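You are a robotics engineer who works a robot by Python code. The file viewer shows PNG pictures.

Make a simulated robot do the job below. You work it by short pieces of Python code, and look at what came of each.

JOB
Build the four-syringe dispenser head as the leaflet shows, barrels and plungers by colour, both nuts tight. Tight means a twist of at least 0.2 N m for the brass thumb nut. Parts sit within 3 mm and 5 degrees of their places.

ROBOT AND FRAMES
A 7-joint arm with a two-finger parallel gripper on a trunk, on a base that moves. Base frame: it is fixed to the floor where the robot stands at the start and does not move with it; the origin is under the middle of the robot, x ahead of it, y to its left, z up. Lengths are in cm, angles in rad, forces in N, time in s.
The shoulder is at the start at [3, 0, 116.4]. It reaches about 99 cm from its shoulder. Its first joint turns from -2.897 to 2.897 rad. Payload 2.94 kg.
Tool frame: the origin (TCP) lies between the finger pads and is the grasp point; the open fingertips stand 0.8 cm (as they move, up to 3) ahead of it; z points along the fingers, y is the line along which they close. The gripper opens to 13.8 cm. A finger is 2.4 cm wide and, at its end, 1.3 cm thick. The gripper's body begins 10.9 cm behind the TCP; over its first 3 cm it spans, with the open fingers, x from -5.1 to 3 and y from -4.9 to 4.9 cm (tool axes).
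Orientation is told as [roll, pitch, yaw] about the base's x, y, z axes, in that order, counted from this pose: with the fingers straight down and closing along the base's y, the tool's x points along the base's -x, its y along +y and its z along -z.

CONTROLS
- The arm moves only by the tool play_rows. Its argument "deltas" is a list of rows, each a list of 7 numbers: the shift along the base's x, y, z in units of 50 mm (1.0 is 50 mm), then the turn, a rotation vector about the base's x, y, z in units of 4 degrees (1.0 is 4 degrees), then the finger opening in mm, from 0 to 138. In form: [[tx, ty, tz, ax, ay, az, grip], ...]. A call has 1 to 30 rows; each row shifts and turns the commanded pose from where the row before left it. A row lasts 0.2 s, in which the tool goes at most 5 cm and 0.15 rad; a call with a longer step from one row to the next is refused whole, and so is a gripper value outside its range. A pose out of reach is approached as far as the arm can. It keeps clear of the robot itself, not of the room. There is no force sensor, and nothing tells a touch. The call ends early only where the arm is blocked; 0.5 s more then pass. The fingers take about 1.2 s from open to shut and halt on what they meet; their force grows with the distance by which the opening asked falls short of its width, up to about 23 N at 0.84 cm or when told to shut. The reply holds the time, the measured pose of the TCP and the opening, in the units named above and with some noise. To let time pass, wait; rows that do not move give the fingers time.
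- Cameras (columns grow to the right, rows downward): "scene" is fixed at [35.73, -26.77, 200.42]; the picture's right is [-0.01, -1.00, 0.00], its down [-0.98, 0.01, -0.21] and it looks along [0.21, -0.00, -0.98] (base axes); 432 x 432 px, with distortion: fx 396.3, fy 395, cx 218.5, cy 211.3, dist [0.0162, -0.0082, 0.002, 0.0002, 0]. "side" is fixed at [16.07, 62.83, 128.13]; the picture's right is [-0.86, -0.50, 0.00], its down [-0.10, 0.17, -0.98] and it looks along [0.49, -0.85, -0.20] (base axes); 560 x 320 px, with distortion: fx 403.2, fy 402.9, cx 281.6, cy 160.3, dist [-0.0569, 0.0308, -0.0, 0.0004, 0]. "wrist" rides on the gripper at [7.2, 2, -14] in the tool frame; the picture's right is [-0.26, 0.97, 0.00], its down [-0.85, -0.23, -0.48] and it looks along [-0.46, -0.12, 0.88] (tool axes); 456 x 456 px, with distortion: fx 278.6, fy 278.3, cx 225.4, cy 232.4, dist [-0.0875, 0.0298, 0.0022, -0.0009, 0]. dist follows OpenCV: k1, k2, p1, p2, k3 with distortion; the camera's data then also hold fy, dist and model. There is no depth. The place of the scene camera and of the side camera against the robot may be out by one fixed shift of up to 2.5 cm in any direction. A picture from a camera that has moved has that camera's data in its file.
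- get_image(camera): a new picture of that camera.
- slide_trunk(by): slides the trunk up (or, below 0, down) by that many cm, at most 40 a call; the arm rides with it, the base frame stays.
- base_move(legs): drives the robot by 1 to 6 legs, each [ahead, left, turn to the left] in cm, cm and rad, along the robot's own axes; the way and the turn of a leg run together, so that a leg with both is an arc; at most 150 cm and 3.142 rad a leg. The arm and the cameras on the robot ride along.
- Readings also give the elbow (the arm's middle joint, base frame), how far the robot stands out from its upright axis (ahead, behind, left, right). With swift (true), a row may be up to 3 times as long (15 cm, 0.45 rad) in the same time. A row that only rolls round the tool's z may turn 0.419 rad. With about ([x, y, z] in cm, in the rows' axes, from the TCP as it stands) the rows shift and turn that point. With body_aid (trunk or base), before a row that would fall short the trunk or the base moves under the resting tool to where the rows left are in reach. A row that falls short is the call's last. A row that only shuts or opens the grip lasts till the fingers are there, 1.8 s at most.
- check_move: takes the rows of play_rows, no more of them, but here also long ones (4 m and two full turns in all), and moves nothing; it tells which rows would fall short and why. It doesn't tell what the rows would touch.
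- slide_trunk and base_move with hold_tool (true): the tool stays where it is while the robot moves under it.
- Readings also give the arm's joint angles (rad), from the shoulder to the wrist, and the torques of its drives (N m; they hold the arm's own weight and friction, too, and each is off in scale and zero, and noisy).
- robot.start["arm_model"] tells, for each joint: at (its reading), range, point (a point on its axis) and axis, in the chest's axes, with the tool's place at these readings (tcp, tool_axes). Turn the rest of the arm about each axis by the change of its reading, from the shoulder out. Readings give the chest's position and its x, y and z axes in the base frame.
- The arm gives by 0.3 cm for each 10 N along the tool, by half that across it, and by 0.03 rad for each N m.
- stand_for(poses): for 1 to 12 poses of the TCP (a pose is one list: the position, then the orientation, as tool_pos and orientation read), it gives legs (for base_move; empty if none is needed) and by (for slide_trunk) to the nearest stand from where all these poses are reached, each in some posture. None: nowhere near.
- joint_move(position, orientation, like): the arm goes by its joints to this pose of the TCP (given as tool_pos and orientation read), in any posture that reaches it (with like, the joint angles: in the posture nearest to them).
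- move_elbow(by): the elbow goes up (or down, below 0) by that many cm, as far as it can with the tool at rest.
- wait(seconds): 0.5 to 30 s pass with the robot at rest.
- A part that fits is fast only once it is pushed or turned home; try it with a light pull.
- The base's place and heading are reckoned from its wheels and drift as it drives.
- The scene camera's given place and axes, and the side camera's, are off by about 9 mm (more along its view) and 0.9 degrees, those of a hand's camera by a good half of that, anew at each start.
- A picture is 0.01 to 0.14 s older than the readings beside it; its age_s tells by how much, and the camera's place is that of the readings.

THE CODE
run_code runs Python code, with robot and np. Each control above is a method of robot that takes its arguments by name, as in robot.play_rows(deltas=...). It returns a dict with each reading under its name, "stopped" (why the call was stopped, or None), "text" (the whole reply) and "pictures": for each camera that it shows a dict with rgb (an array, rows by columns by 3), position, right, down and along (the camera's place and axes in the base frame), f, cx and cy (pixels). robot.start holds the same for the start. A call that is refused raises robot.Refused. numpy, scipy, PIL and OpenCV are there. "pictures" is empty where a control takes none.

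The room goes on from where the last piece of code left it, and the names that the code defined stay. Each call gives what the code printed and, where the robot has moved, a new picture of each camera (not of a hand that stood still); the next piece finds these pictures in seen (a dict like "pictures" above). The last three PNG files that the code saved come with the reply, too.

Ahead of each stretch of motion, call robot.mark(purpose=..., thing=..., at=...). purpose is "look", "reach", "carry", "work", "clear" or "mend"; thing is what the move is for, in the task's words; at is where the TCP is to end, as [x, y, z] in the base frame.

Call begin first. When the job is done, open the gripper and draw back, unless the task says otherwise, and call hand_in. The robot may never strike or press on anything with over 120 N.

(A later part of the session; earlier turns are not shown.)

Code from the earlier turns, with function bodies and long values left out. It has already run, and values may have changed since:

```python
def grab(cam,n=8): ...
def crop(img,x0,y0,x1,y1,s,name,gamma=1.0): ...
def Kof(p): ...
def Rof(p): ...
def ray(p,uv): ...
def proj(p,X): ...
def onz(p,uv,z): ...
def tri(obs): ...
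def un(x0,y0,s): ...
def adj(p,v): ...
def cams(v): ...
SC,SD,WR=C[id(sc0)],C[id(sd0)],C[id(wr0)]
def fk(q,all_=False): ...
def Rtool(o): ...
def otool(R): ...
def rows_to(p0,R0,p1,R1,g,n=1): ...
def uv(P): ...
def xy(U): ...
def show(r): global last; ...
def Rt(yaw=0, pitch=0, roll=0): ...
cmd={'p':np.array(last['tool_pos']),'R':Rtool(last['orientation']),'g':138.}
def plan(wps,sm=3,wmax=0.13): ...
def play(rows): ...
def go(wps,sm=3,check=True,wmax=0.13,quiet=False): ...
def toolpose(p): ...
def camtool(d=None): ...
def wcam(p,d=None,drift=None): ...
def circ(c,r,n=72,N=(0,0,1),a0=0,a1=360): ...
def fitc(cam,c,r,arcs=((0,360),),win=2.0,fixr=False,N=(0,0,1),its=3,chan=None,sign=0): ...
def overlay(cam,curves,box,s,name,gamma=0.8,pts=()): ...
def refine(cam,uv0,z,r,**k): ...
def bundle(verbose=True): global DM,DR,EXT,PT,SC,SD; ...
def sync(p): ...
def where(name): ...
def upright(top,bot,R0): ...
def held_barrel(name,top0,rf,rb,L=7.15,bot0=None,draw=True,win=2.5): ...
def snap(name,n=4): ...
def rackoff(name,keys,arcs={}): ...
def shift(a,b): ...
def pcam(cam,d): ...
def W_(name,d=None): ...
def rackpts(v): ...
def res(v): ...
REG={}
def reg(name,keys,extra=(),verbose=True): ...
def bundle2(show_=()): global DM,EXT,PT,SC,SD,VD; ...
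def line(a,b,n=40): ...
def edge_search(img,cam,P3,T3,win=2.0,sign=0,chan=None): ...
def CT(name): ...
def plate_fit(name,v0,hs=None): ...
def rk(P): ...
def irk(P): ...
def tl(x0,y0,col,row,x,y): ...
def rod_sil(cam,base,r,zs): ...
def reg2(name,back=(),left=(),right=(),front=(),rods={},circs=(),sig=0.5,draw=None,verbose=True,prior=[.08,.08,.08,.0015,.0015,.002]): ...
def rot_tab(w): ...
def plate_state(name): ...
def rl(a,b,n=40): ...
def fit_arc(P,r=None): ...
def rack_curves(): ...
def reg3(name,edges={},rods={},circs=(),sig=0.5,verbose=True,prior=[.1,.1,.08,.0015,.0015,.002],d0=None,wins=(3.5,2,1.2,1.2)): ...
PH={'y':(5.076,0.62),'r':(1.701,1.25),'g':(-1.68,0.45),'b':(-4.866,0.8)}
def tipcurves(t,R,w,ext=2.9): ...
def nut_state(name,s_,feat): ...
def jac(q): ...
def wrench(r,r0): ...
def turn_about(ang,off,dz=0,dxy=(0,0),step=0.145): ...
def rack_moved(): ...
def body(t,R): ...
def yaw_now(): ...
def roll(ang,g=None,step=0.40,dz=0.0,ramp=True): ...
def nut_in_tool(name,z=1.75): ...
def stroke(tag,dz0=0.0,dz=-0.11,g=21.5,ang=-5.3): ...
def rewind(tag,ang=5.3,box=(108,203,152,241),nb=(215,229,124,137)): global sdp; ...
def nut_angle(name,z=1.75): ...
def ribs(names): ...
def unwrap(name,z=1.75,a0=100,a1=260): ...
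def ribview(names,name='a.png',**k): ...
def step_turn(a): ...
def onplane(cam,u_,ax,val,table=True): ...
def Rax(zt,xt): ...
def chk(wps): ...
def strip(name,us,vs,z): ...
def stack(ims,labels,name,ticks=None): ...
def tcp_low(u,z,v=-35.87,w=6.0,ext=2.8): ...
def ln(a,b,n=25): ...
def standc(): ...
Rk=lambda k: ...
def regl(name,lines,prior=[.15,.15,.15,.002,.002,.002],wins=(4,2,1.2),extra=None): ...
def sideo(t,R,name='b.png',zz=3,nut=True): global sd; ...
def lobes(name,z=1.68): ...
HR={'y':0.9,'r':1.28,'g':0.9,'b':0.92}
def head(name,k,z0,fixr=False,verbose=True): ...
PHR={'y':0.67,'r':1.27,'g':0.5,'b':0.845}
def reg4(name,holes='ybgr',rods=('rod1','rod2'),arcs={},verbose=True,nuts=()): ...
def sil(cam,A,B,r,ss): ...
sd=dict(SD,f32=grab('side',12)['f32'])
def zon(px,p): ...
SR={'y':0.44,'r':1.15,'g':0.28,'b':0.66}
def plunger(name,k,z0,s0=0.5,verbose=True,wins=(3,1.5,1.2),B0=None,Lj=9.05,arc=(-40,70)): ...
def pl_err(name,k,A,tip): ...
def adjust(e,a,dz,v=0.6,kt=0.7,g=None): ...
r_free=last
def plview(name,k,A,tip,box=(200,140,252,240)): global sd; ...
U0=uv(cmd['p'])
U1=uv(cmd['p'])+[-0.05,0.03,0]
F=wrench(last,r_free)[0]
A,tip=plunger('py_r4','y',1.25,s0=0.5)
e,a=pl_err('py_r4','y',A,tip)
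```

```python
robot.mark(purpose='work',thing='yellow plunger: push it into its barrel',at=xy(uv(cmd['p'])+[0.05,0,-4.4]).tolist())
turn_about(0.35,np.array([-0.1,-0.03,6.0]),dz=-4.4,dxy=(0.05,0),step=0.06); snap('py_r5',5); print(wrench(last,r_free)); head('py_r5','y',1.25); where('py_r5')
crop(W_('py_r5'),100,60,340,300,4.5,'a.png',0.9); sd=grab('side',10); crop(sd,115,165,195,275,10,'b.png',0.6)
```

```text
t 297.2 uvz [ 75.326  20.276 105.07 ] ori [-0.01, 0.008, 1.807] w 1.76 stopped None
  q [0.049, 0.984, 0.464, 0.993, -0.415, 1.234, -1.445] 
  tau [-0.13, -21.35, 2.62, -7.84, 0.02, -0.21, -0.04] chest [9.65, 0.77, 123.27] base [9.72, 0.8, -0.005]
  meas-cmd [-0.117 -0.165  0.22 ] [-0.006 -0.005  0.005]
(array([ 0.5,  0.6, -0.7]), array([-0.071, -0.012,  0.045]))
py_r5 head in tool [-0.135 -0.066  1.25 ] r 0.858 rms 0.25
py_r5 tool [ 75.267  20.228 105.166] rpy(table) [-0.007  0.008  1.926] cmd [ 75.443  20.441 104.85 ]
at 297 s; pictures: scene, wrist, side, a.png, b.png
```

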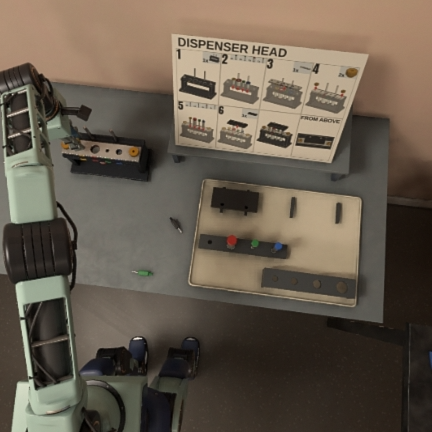

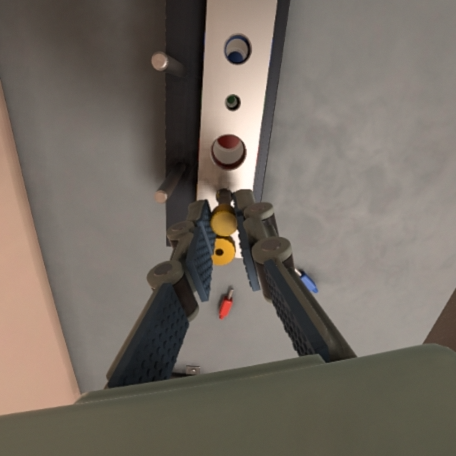

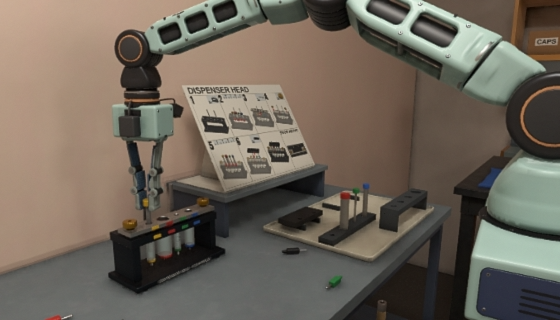

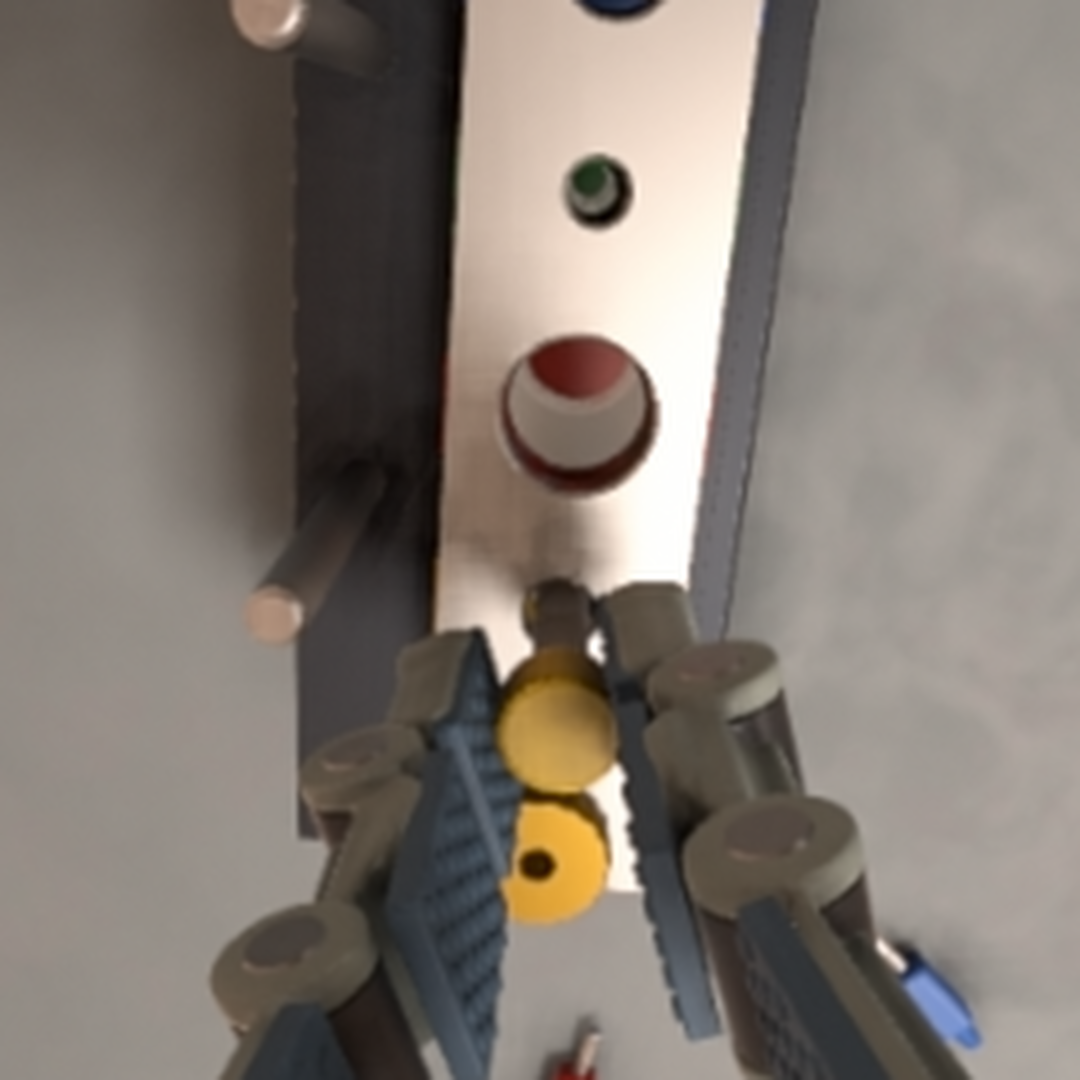

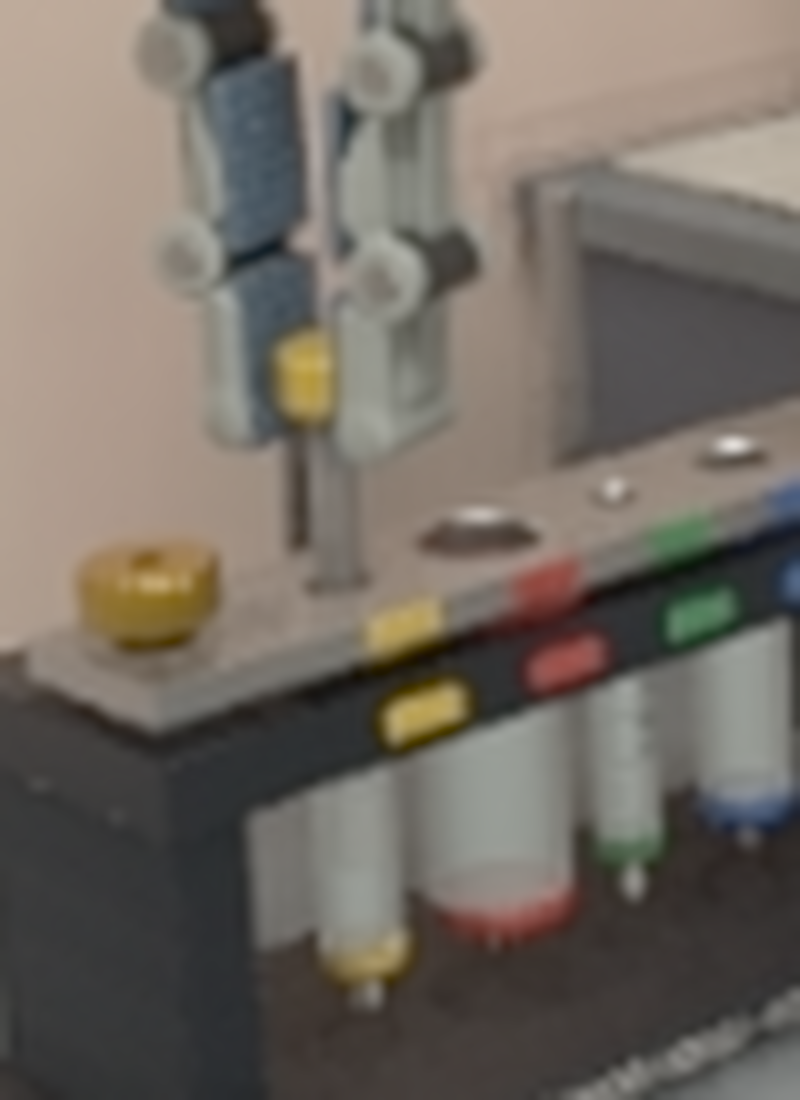

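```python
r_free=last
robot.mark(purpose='work',thing='yellow plunger: push it home',at=xy(uv(cmd['p'])+[0,0,-1.9]).tolist())
for dz in (-0.7,-0.45,-0.4,-0.35,-0.3):
    go([(uv(cmd['p'])+[0,0,dz],None,None,0.36)],sm=1,quiet=True); F=wrench(last,r_free)[0]; print(round(cmd['p'][2],2),last['tool_pos'][2],F)
    if F[2]<-3.5: break
snap('py_r6',5); head('py_r6','y',1.25); c,t2,R2=reg4('py_r6',holes='bgr')
sd=grab('side',10); crop(sd,115,165,195,275,10,'b.png',0.6); crop(W_('py_r6'),100,60,340,300,4.5,'a.png',0.9)
```

```text
104.15 104.37 [ 0.5 -0.3  0.4]
103.7 103.82 [-0.8 -0.6  1.4]
103.3 103.64 [-0.4 -0.1 -0.2]
102.95 103.45 [ 0.6  0.4 -6.3]
py_r6 head in tool [-0.125 -0.069  1.25 ] r 0.858 rms 0.27
py_r6 reg [ 0.042 -0.125 -0.   ] [-0.001 -0.001 -0.001] true [ 75.476  20.091 103.642] true-cmd [ 0.033 -0.35   0.692] rpy [-0.011  0.006  1.925] 
    [('b', np.float64(0.84), -0.04, -0.72), ('g', np.float64(0.52), 0.01, -0.01), ('r', np.float64(1.26), -0.2, 0.5), ('rod1', np.float64(0.31), 1.36, -0.17), ('rod2', np.float64(0.36), 2.03, 0.31)]
at 300 s; pictures: scene, wrist, side, b.png, a.png
```

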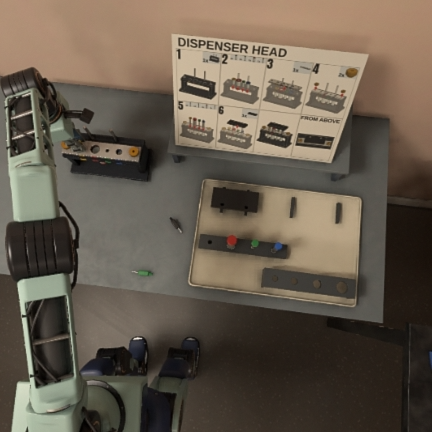

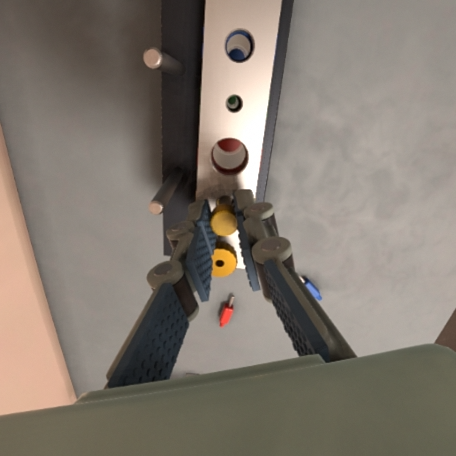

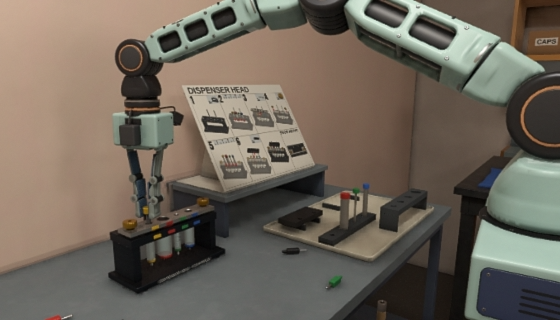

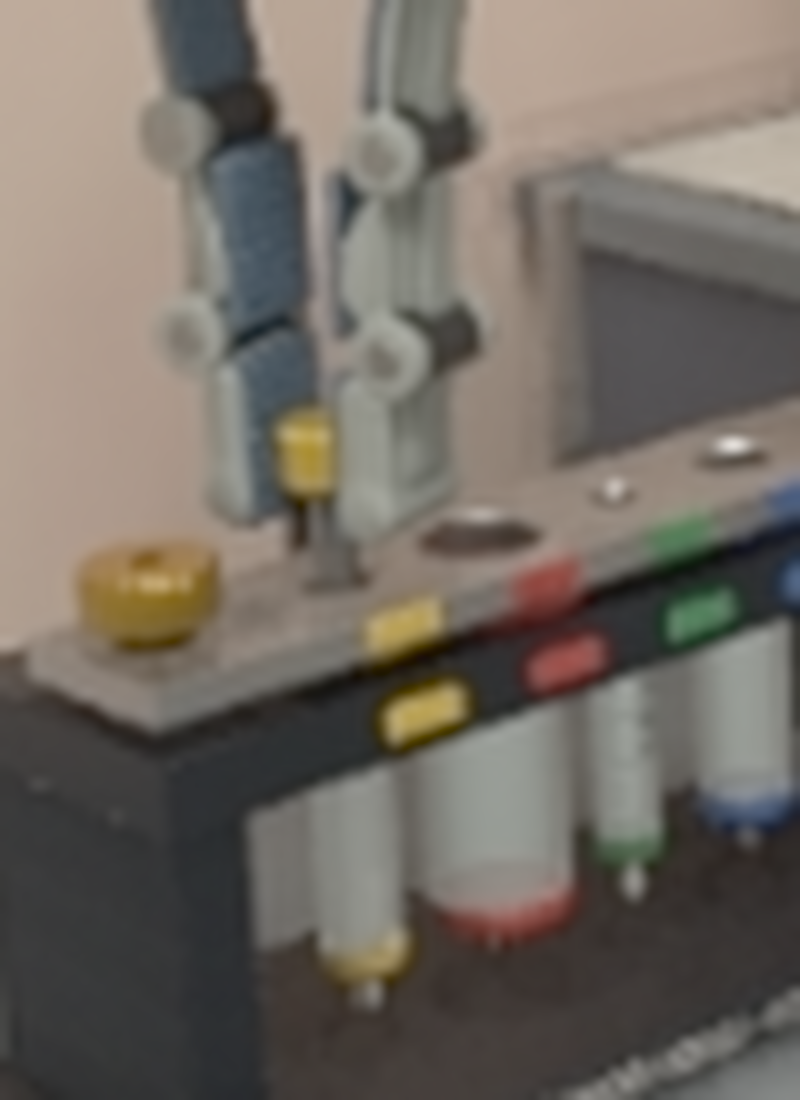

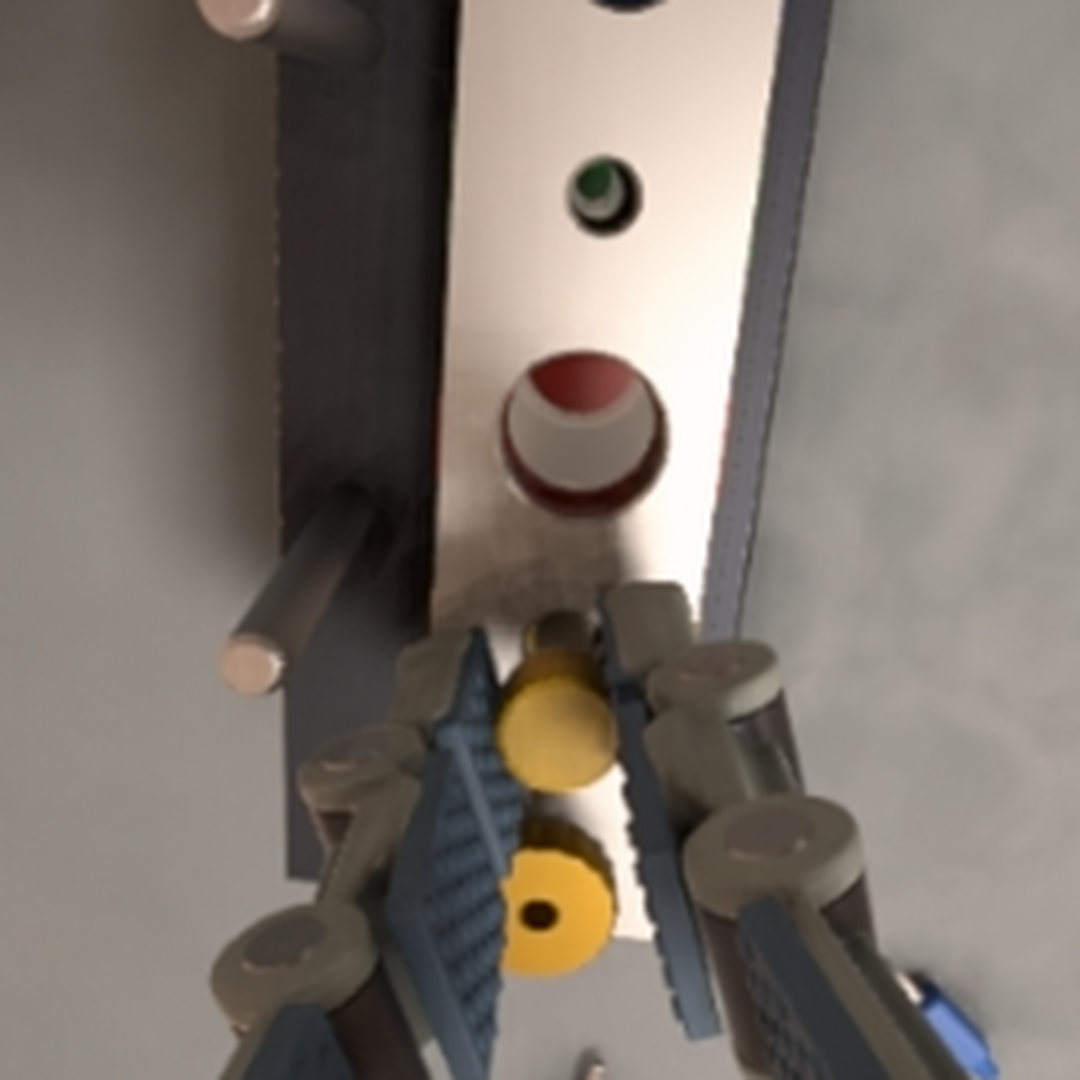

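```python
sdA=sd
go([(uv(cmd['p'])+[0,0,-0.4],None,None,0.2)],sm=1,quiet=True); print(round(cmd['p'][2],2),last['tool_pos'][2],wrench(last,r_free)[0])
snap('py_r7',5); head('py_r7','y',1.25); c,t2,R2=reg4('py_r7',holes='bgr'); sd=grab('side',10); print('head shift px',shift(sdA['f32'][203:217,141:150],sd['f32'][203:217,141:150]))
im=W_('n2_pre')['f32'][0:180,305:456]; im=np.rot90(im,1); crop(np.ascontiguousarray(im),0,0,180,151,7,'a.png',1.0)
im=W_('n2_push2')['f32'][0:190,320:456]; im=np.rot90(im,1); crop(np.ascontiguousarray(im),0,0,190,136,7,'b.png',1.0)
sc=grab('scene',16); crop(sc,172,95,345,165,8,'c.png',1.0)
```

```text
102.55 103.54 [ -0.   -0.3 -11.5]
py_r7 head in tool [-0.13  -0.068  1.25 ] r 0.859 rms 0.22
py_r7 reg [ 0.029 -0.148  0.138] [-0.001 -0.002  0.002] true [ 75.483  20.068 103.717] true-cmd [ 0.04  -0.373  1.167] rpy [-0.018  0.009  1.926] 
    [('b', np.float64(0.85), -0.09, -0.42), ('g', np.float64(0.53), 0.05, -0.0), ('r', np.float64(1.27), -0.21, 0.14), ('rod1', np.float64(0.35), 1.39, 0.05), ('rod2', np.float64(0.36), 2.45, 0.26)]
head shift px (array([ 0.03, -0.02], dtype=float32), 0.993)
at 301 s; pictures: scene, wrist, side, a.png, b.png, c.png
```

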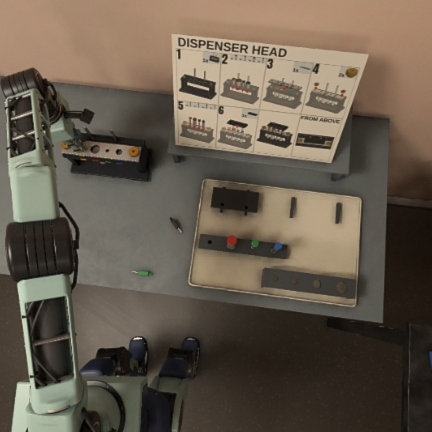

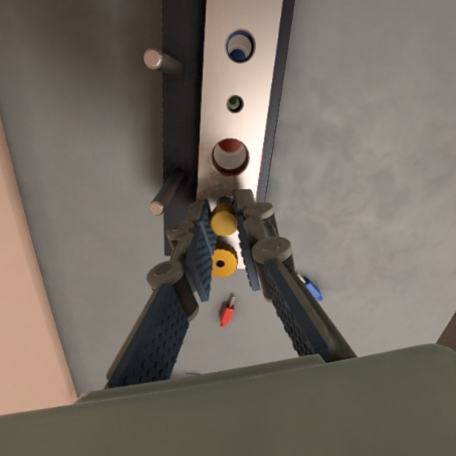

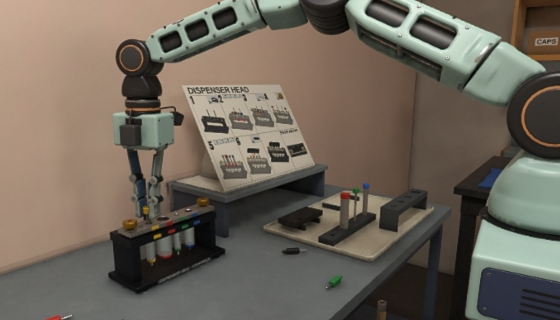

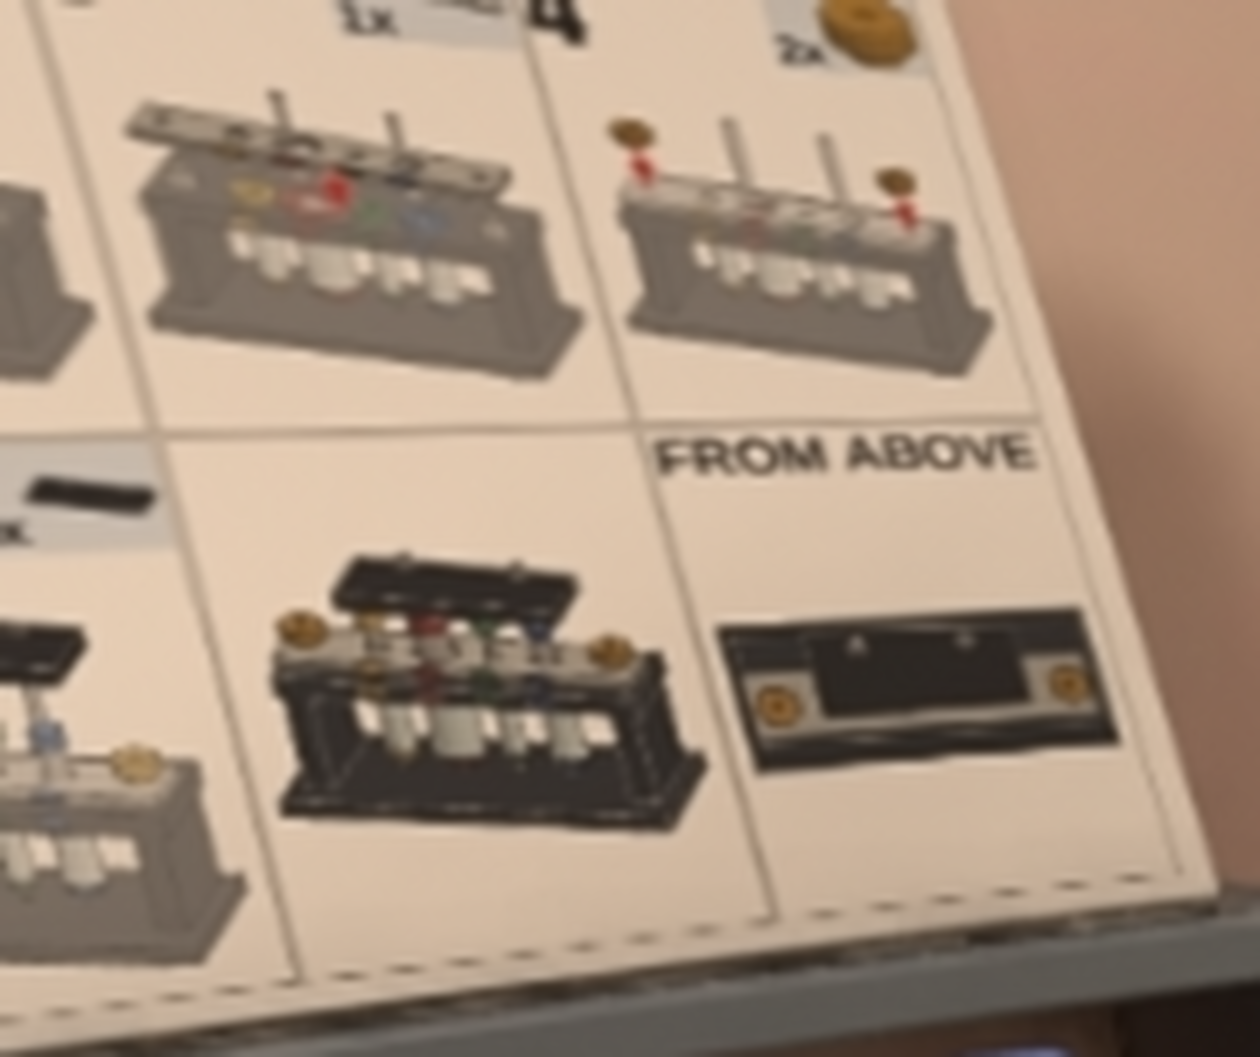

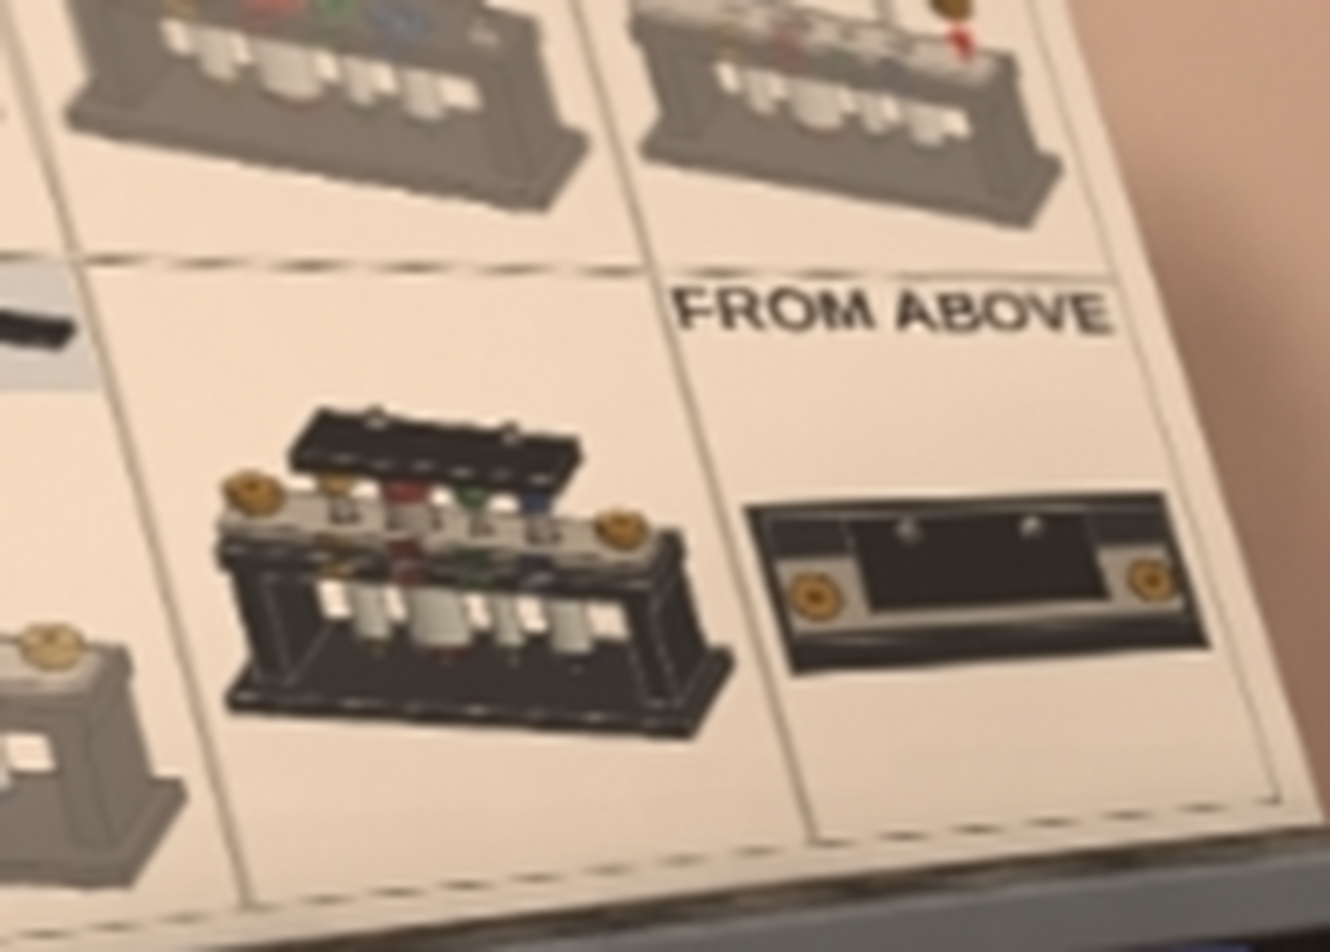

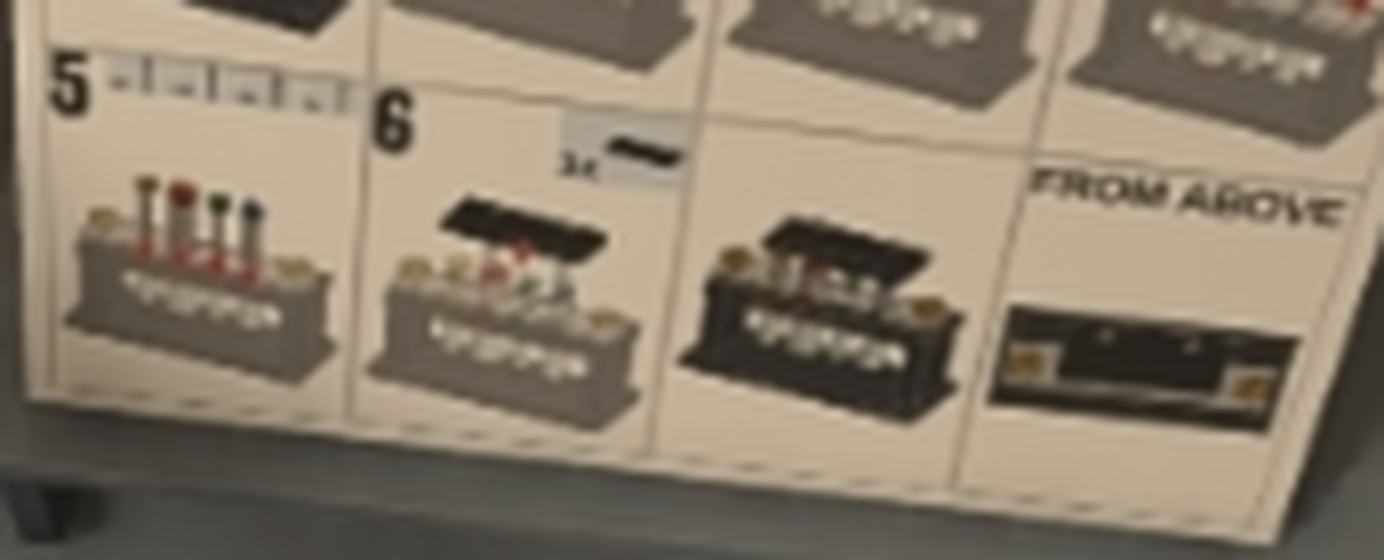

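```python
U0=uv(cmd['p']); U0[2]=103.35
robot.mark(purpose='clear',thing='yellow plunger',at=xy(U0+[0,0,5]).tolist())
go([(U0,None,26,1)],sm=1,quiet=True)
YW={'r':np.pi/2-0.26,'g':np.pi/2+0.26,'b':np.pi/2-0.31}; PC={'r':[55.43,-22.65],'g':[55.43,-28.64],'b':[55.43,-34.68]}
def fetch(k,gopen):
    U0=uv(cmd['p']); Rk_=rot_tab([0.003,0,0])@Rt(YW[k]); P=np.array(PC[k])
    robot.mark(purpose='reach',thing={'r':'red','g':'green','b':'blue'}[k]+' plunger',at=xy([*P,100.2]).tolist())
    go([(U0+[0,0,2.2],None,None,1.2),(U0+[-0.3,0,5.6],None,None,2.2),([72,U0[1]-6,110],None,gopen,4),([*(P+[1.5,3.5]),106.5],Rk_,None,4.4),([*P,104.0],Rk_,None,2.2),([*P,101.4],None,None,1.3),([*P,100.2],None,None,0.6)],sm=3)
    snap('p%s_at'%k,5); where('p%s_at'%k); h,r_=head('p%s_at'%k,k,1.25); ct=CT('p%s_at'%k)
    overlay(ct,[circ(h,r_,30),circ(np.array([0,-0.04,10.3]),SR[k]+0.15,16)],(180,140,270,255),9,'a.png',0.8); return h
h=fetch('r',35)
```

```text
t 306.6 uvz [ 55.377 -23.039 100.47 ] ori [-0.005, -0.002, 1.201] w 3.55 stopped None
  q [0.859, 0.621, 0.271, 1.787, -0.223, 0.759, -1.677] 
  tau [0.37, -16.51, 1.0, -6.41, 0.02, 0.1, -0.04] chest [9.69, 0.76, 123.15] base [9.72, 0.8, -0.005]
  rows 24 meas-cmd [-0.053 -0.389  0.27 ] [-0.003 -0.005  0.009]
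pr_at tool [ 55.293 -23.086 100.457] rpy(table) [-0.003 -0.003  1.32 ] cmd [ 55.43 -22.65 100.2 ]
pr_at head in tool [-0.027  0.033  1.25 ] r 1.254 rms 0.09
at 307 s; pictures: scene, wrist, side, a.png
```

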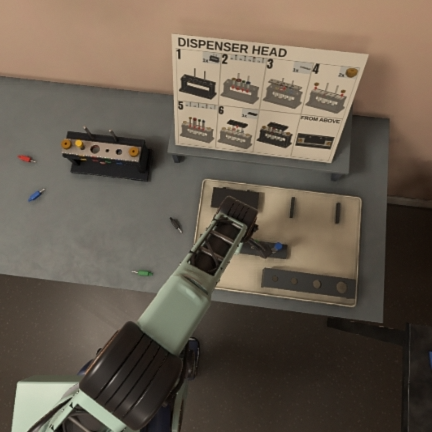

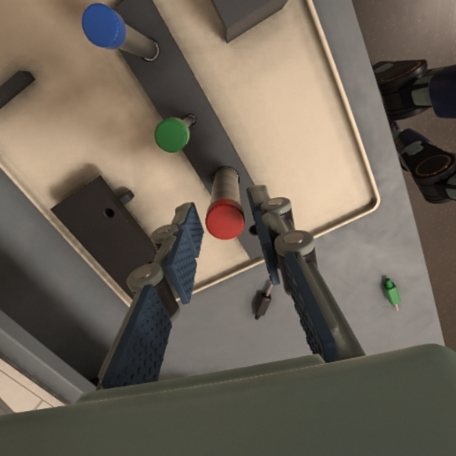

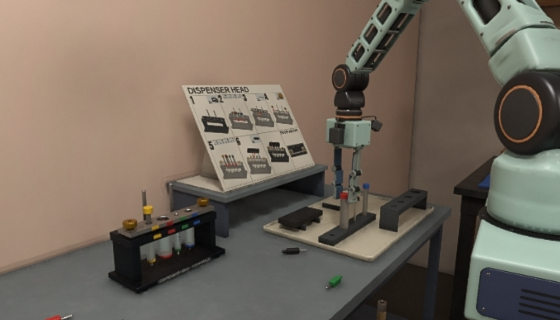

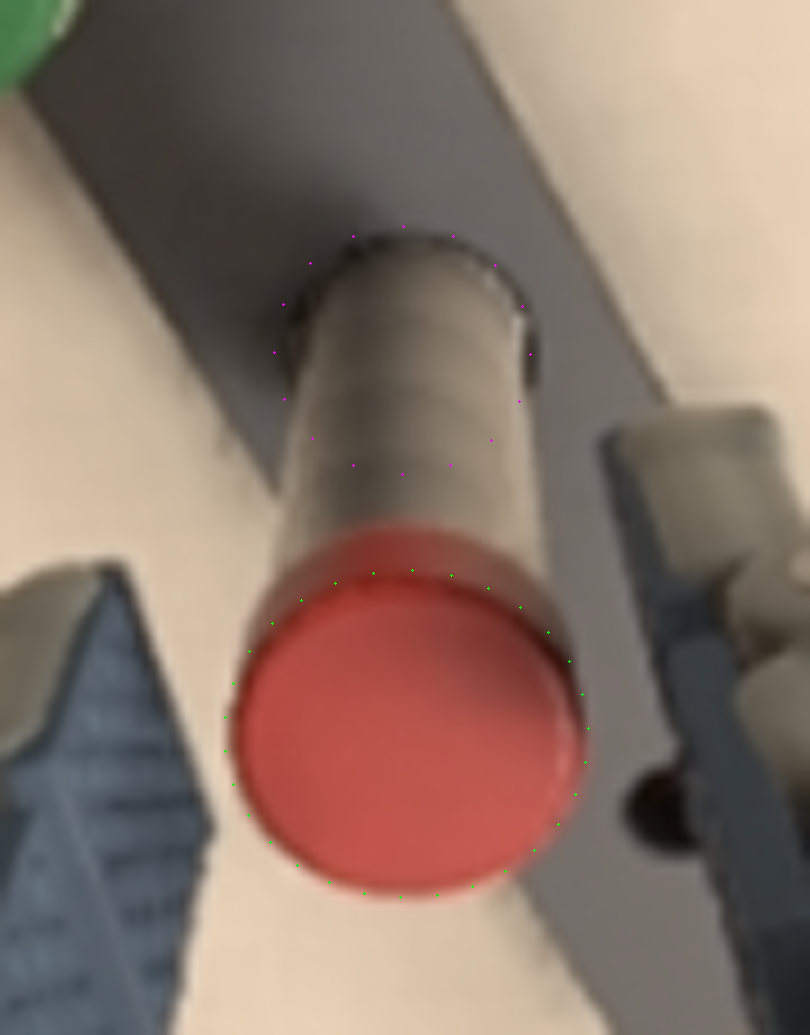

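```python
NAME={'r':'red','g':'green','b':'blue'}
def carry(k,h,g,tgt,zt=111.65,lean=0.004):
    U0=uv(cmd['p']); d=uv(cmd['R']@[h[0]*0.5,h[1]+0.04,0]); d[2]=0
    go([(U0+d*0.7,None,g+9,1),(None,None,g,1),(None,None,g,1)],sm=1,quiet=True); print('width',last['gripper_width']); snap('p%s_grip'%k,4); head('p%s_grip'%k,k,1.25)
    U0=uv(cmd['p']); y=YW[k]; Rn=rot_tab([-lean*np.cos(y),-lean*np.sin(y),0])@Rt(y); T=np.array(tgt)
    robot.mark(purpose='carry',thing=NAME[k]+' plunger',at=xy([*T,zt]).tolist())
    go([(U0+[0,0,2.6],None,None,1.1),(U0+[1.6,0.6,8],None,None,3.2),([65,(U0[1]+T[1])/2,114.5],Rn,None,4.2),([*(T-[0.8,0.8]),114.2],None,None,4),([*T,112.6],None,None,1.3),([*T,zt],None,None,0.6)],sm=3)
    snap('p%s_r1'%k,8); globals()['r_free']=last
carry('r',h,17,[75.45,17.1])
c,t2,R2=reg4('pr_r1',holes='bg',nuts=(-9.07,)); A,tip=plunger('pr_r1','r',1.25); e,a=pl_err('pr_r1','r',A,tip); plview('pr_r1','r',A,tip,box=(190,140,262,245))
```

```text
width 2.43
pr_grip head in tool [ 0.008 -0.025  1.25 ] r 1.238 rms 0.11
t 312.7 uvz [ 75.313  16.84  111.92 ] ori [-0.006, 0.0, 1.2] w 2.43 stopped None
  q [0.047, 0.887, 0.354, 0.942, -0.283, 1.347, -0.958] 
  tau [-0.1, -21.87, 1.56, -8.22, 0.04, 0.16, 0.03] chest [9.72, 0.76, 123.15] base [9.72, 0.8, -0.005]
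  rows 23 meas-cmd [-0.137 -0.26   0.27 ] [-0.001 -0.002  0.008]
pr_r1 reg [ 0.022 -0.01  -0.309] [ 0.     0.    -0.011] true [ 75.608  16.837 111.632] true-cmd [ 0.158 -0.263 -0.018] rpy [-0.004 -0.001  1.309] 
    [('b', np.float64(0.84), -0.77, -0.37), ('g', np.float64(0.5), 0.07, 0.01), ('rod1', np.float64(0.4), -0.75, 1.21), ('rod2', np.float64(0.33), -0.01, -0.13), ('nut0', np.float64(0.32), 0.24, 0.11)]
pr_r1 top [-0.013 -0.048  1.25 ] junction [ 0.001 -0.049 10.3  ] r 1.074 rms 0.11 n 43 tip [ 0.003 -0.05  11.8  ]
tip vs hole [0.211 0.042 0.569] top vs hole [ 0.173  0.063 11.119]
at 313 s; pictures: scene, wrist, side, a.png, b.png
```

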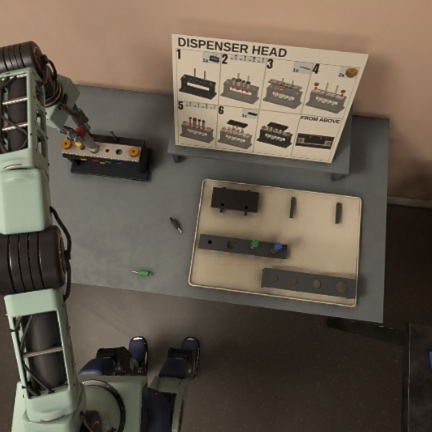

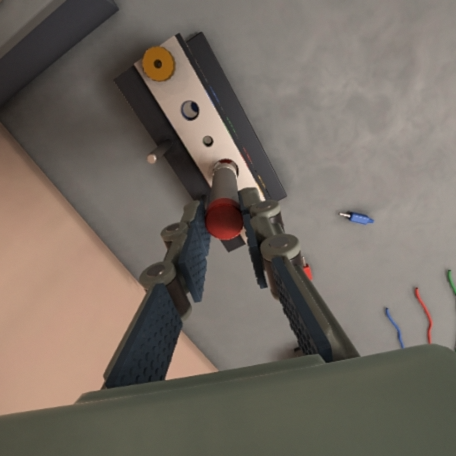

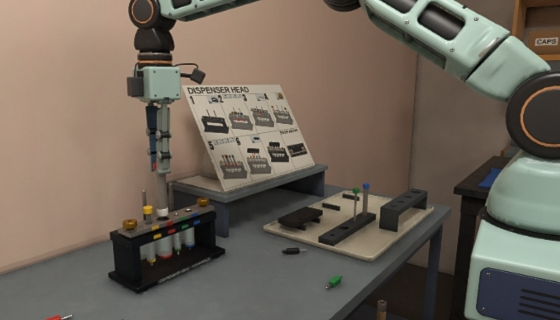

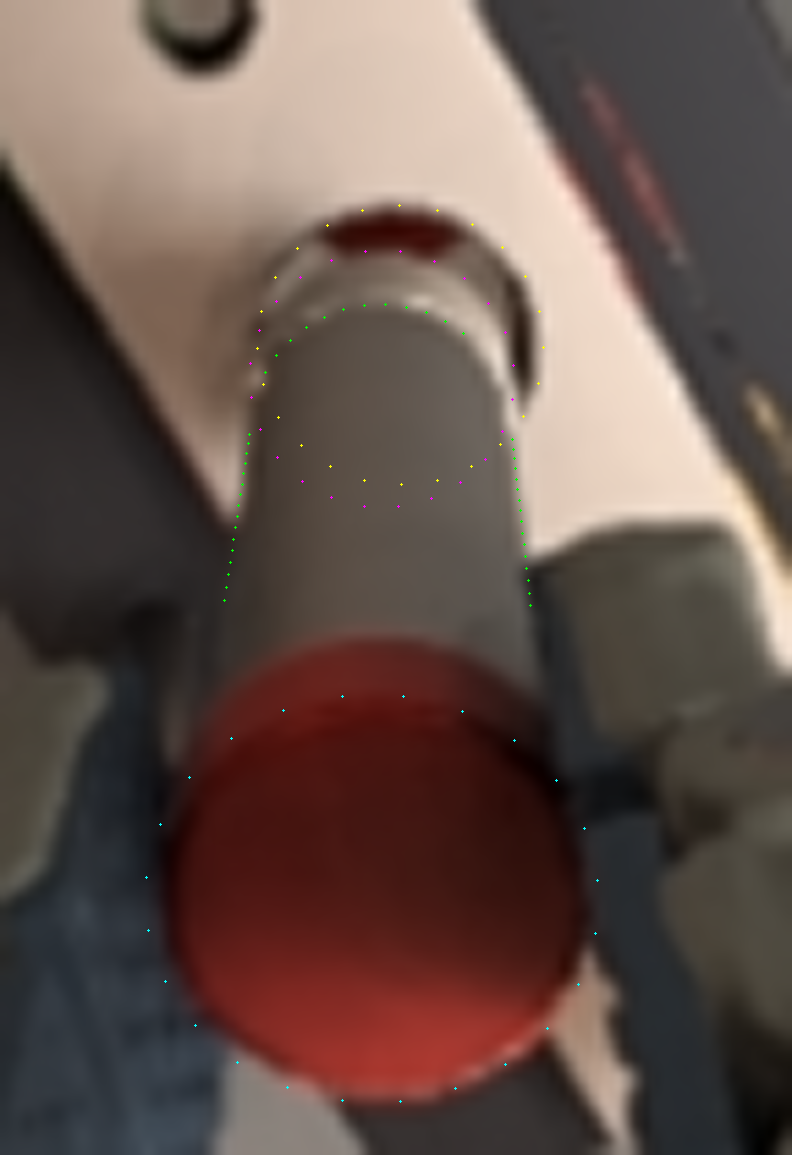

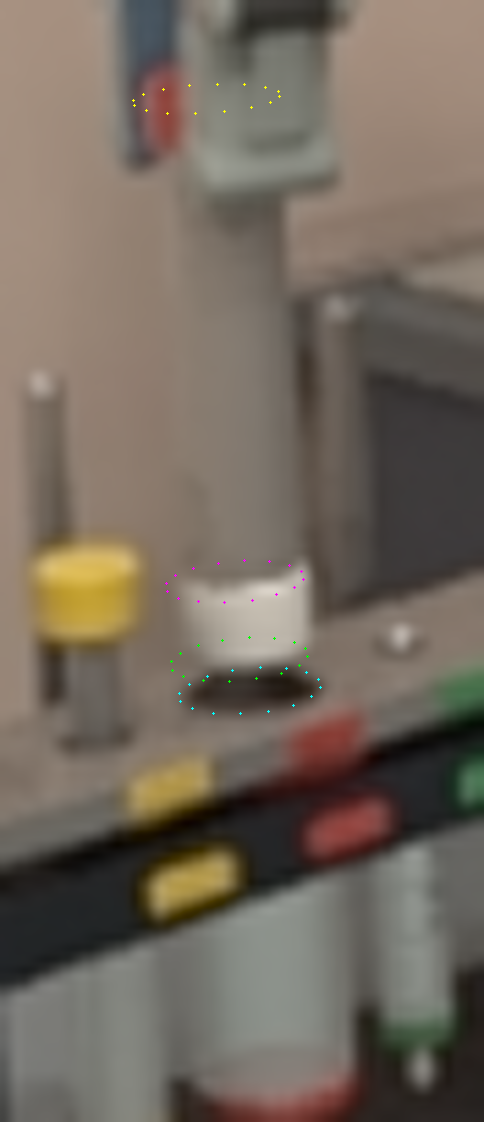

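```python
SR['r']=1.075
# refine rod tips and nut 2 from views registered on the holes alone
obs={'rod1':[],'rod2':[],'nut':[]}
for nm in ['py_r1','py_r2','py_r3','py_r4','py_r5','py_r6']:
    c,t2,R2=reg4(nm,holes='bgr',rods=(),verbose=False)
    for k,s_ in (('rod1',3.376),('rod2',-3.376)):
        h,r_,e_,_=fitc(c,rk([3.62,s_,7.0]),0.36,win=2.5,arcs=((-80,80),)); obs[k].append(np.r_[irk(h),r_])
    print(nm,uv(t2),obs['rod1'][-1],obs['rod2'][-1])
c,t2,R2=reg4('pr_r1',holes='bgr',rods=(),arcs={'r':((165,330),)}); A,tip=plunger('pr_r1','r',1.25); e,a=pl_err('pr_r1','r',A,tip); plview('pr_r1','r',A,tip,box=(190,140,262,245))
h,r_,e_,_=fitc(c,rk([0,-9.07,2.73]),0.33,win=2); print('nut2',irk(h),r_)
```

```text
py_r1 [ 75.414  19.993 113.411] [3.668 3.366 7.    0.295] [ 3.592 -3.414  7.     0.404]
py_r2 [ 75.546  19.979 111.566] [3.666 3.377 7.    0.294] [ 3.678 -3.371  7.     0.337]
py_r3 [ 75.476  19.984 110.916] [3.483 3.421 7.    0.444] [ 3.637 -3.377  7.     0.376]
py_r4 [ 75.338  20.062 109.624] [3.624 3.412 7.    0.334] [ 3.658 -3.385  7.     0.356]
py_r5 [ 75.426  20.096 105.36 ] [3.722 3.375 7.    0.356] [ 3.734 -3.401  7.     0.336]
py_r6 [ 75.497  20.08  103.848] [3.792 3.437 7.    0.26 ] [ 3.747 -3.417  7.     0.338]
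pr_r1 reg [-0.064 -0.055  0.053] [-0.     0.    -0.001] true [ 75.522  16.792 111.993] true-cmd [ 0.072 -0.308  0.343] rpy [-0.004 -0.     1.319] 
    [('b', np.float64(0.85), -0.12, -0.02), ('g', np.float64(0.5), 0.15, 0.09), ('r', 1.27, -0.0, -0.06)]
pr_r1 top [-0.013 -0.048  1.25 ] junction [ 0.001 -0.049 10.3  ] r 1.073 rms 0.11 n 43 tip [ 0.003 -0.049 11.8  ]
tip vs hole [ 0.125 -0.007  0.93 ] top vs hole [ 0.086  0.018 11.48 ]
nut2 [ 0.096 -9.201  2.73 ] 0.32429398689083533
at 313 s; pictures: a.png, b.png
```

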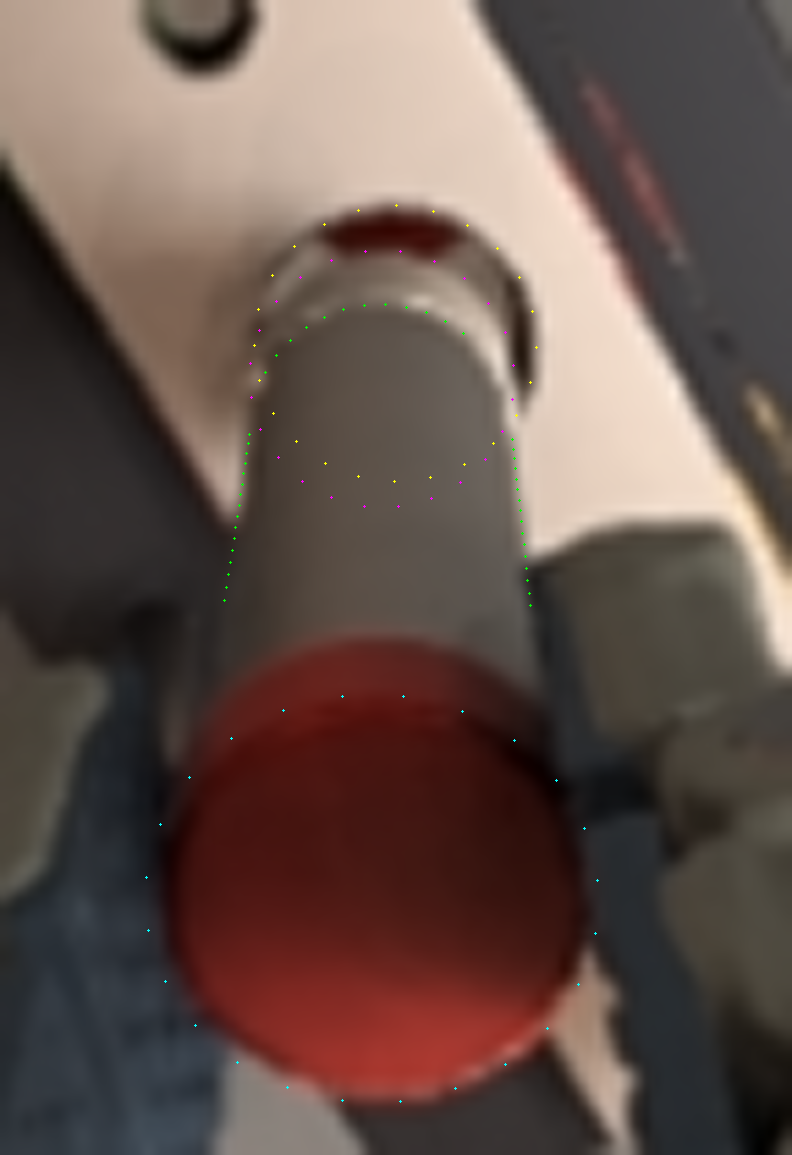

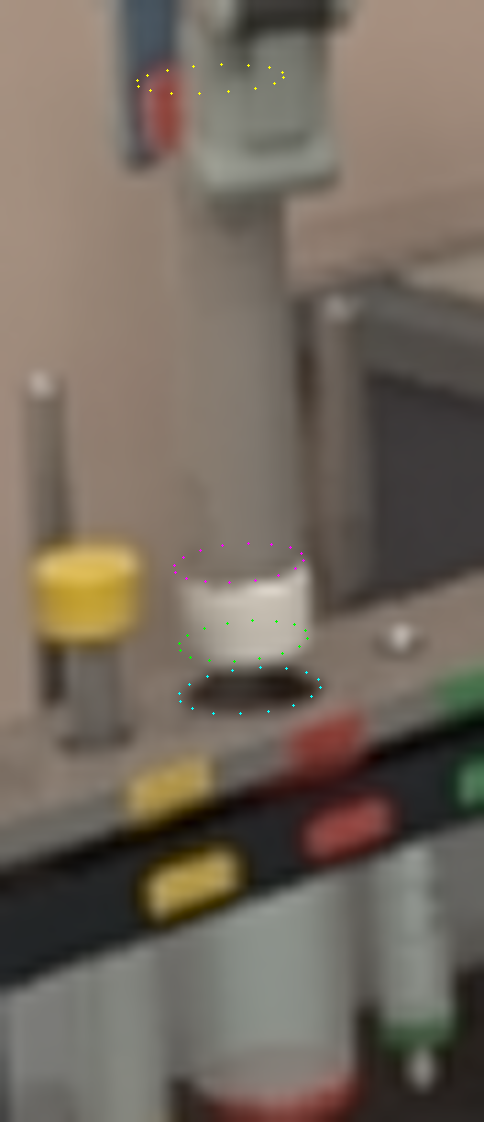

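```python
U1=uv(cmd['p'])+[-0.10,0.04,-0.75]
robot.mark(purpose='carry',thing='red plunger',at=xy(U1).tolist())
go([(U1+[0,0,0.3],None,None,0.5),(U1,None,None,0.4)],sm=1); snap('pr_r2',8); print(wrench(last,r_free)); r_free=last
c,t2,R2=reg4('pr_r2',holes='bg',rods=()); A,tip=plunger('pr_r2','r',1.25); e,a=pl_err('pr_r2','r',A,tip); plview('pr_r2','r',A,tip,box=(190,140,262,245))
```

```text
t 313.4 uvz [ 75.192  16.846 111.08 ] ori [-0.004, 0.001, 1.2] w 2.43 stopped None
  q [0.049, 0.885, 0.353, 0.969, -0.283, 1.326, -0.955] 
  tau [0.15, -22.49, 1.92, -8.08, 0.01, -0.04, 0.01] chest [9.71, 0.76, 123.15] base [9.72, 0.8, -0.005]
  rows 2 meas-cmd [-0.158 -0.294  0.18 ] [-0.001  0.     0.008]
(array([0.6, 0.1, 0.3]), array([ 0.018, -0.014,  0.021]))
pr_r2 reg [ 0.016 -0.096  0.1  ] [-0.    -0.    -0.001] true [ 75.331  16.797 111.36 ] true-cmd [-0.019 -0.343  0.46 ] rpy [-0.002 -0.001  1.319] 
    [('b', np.float64(0.86), -0.07, -0.01), ('g', np.float64(0.5), 0.07, 0.01)]
pr_r2 top [-0.019 -0.084  1.25 ] junction [-0.014 -0.047 10.3  ] r 1.079 rms 0.08 n 42 tip [-0.013 -0.041 11.8  ]
tip vs hole [-0.087  0.027  0.297] top vs hole [-0.07   0.021 10.847]
at 313 s; pictures: scene, wrist, side, a.png, b.png
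```

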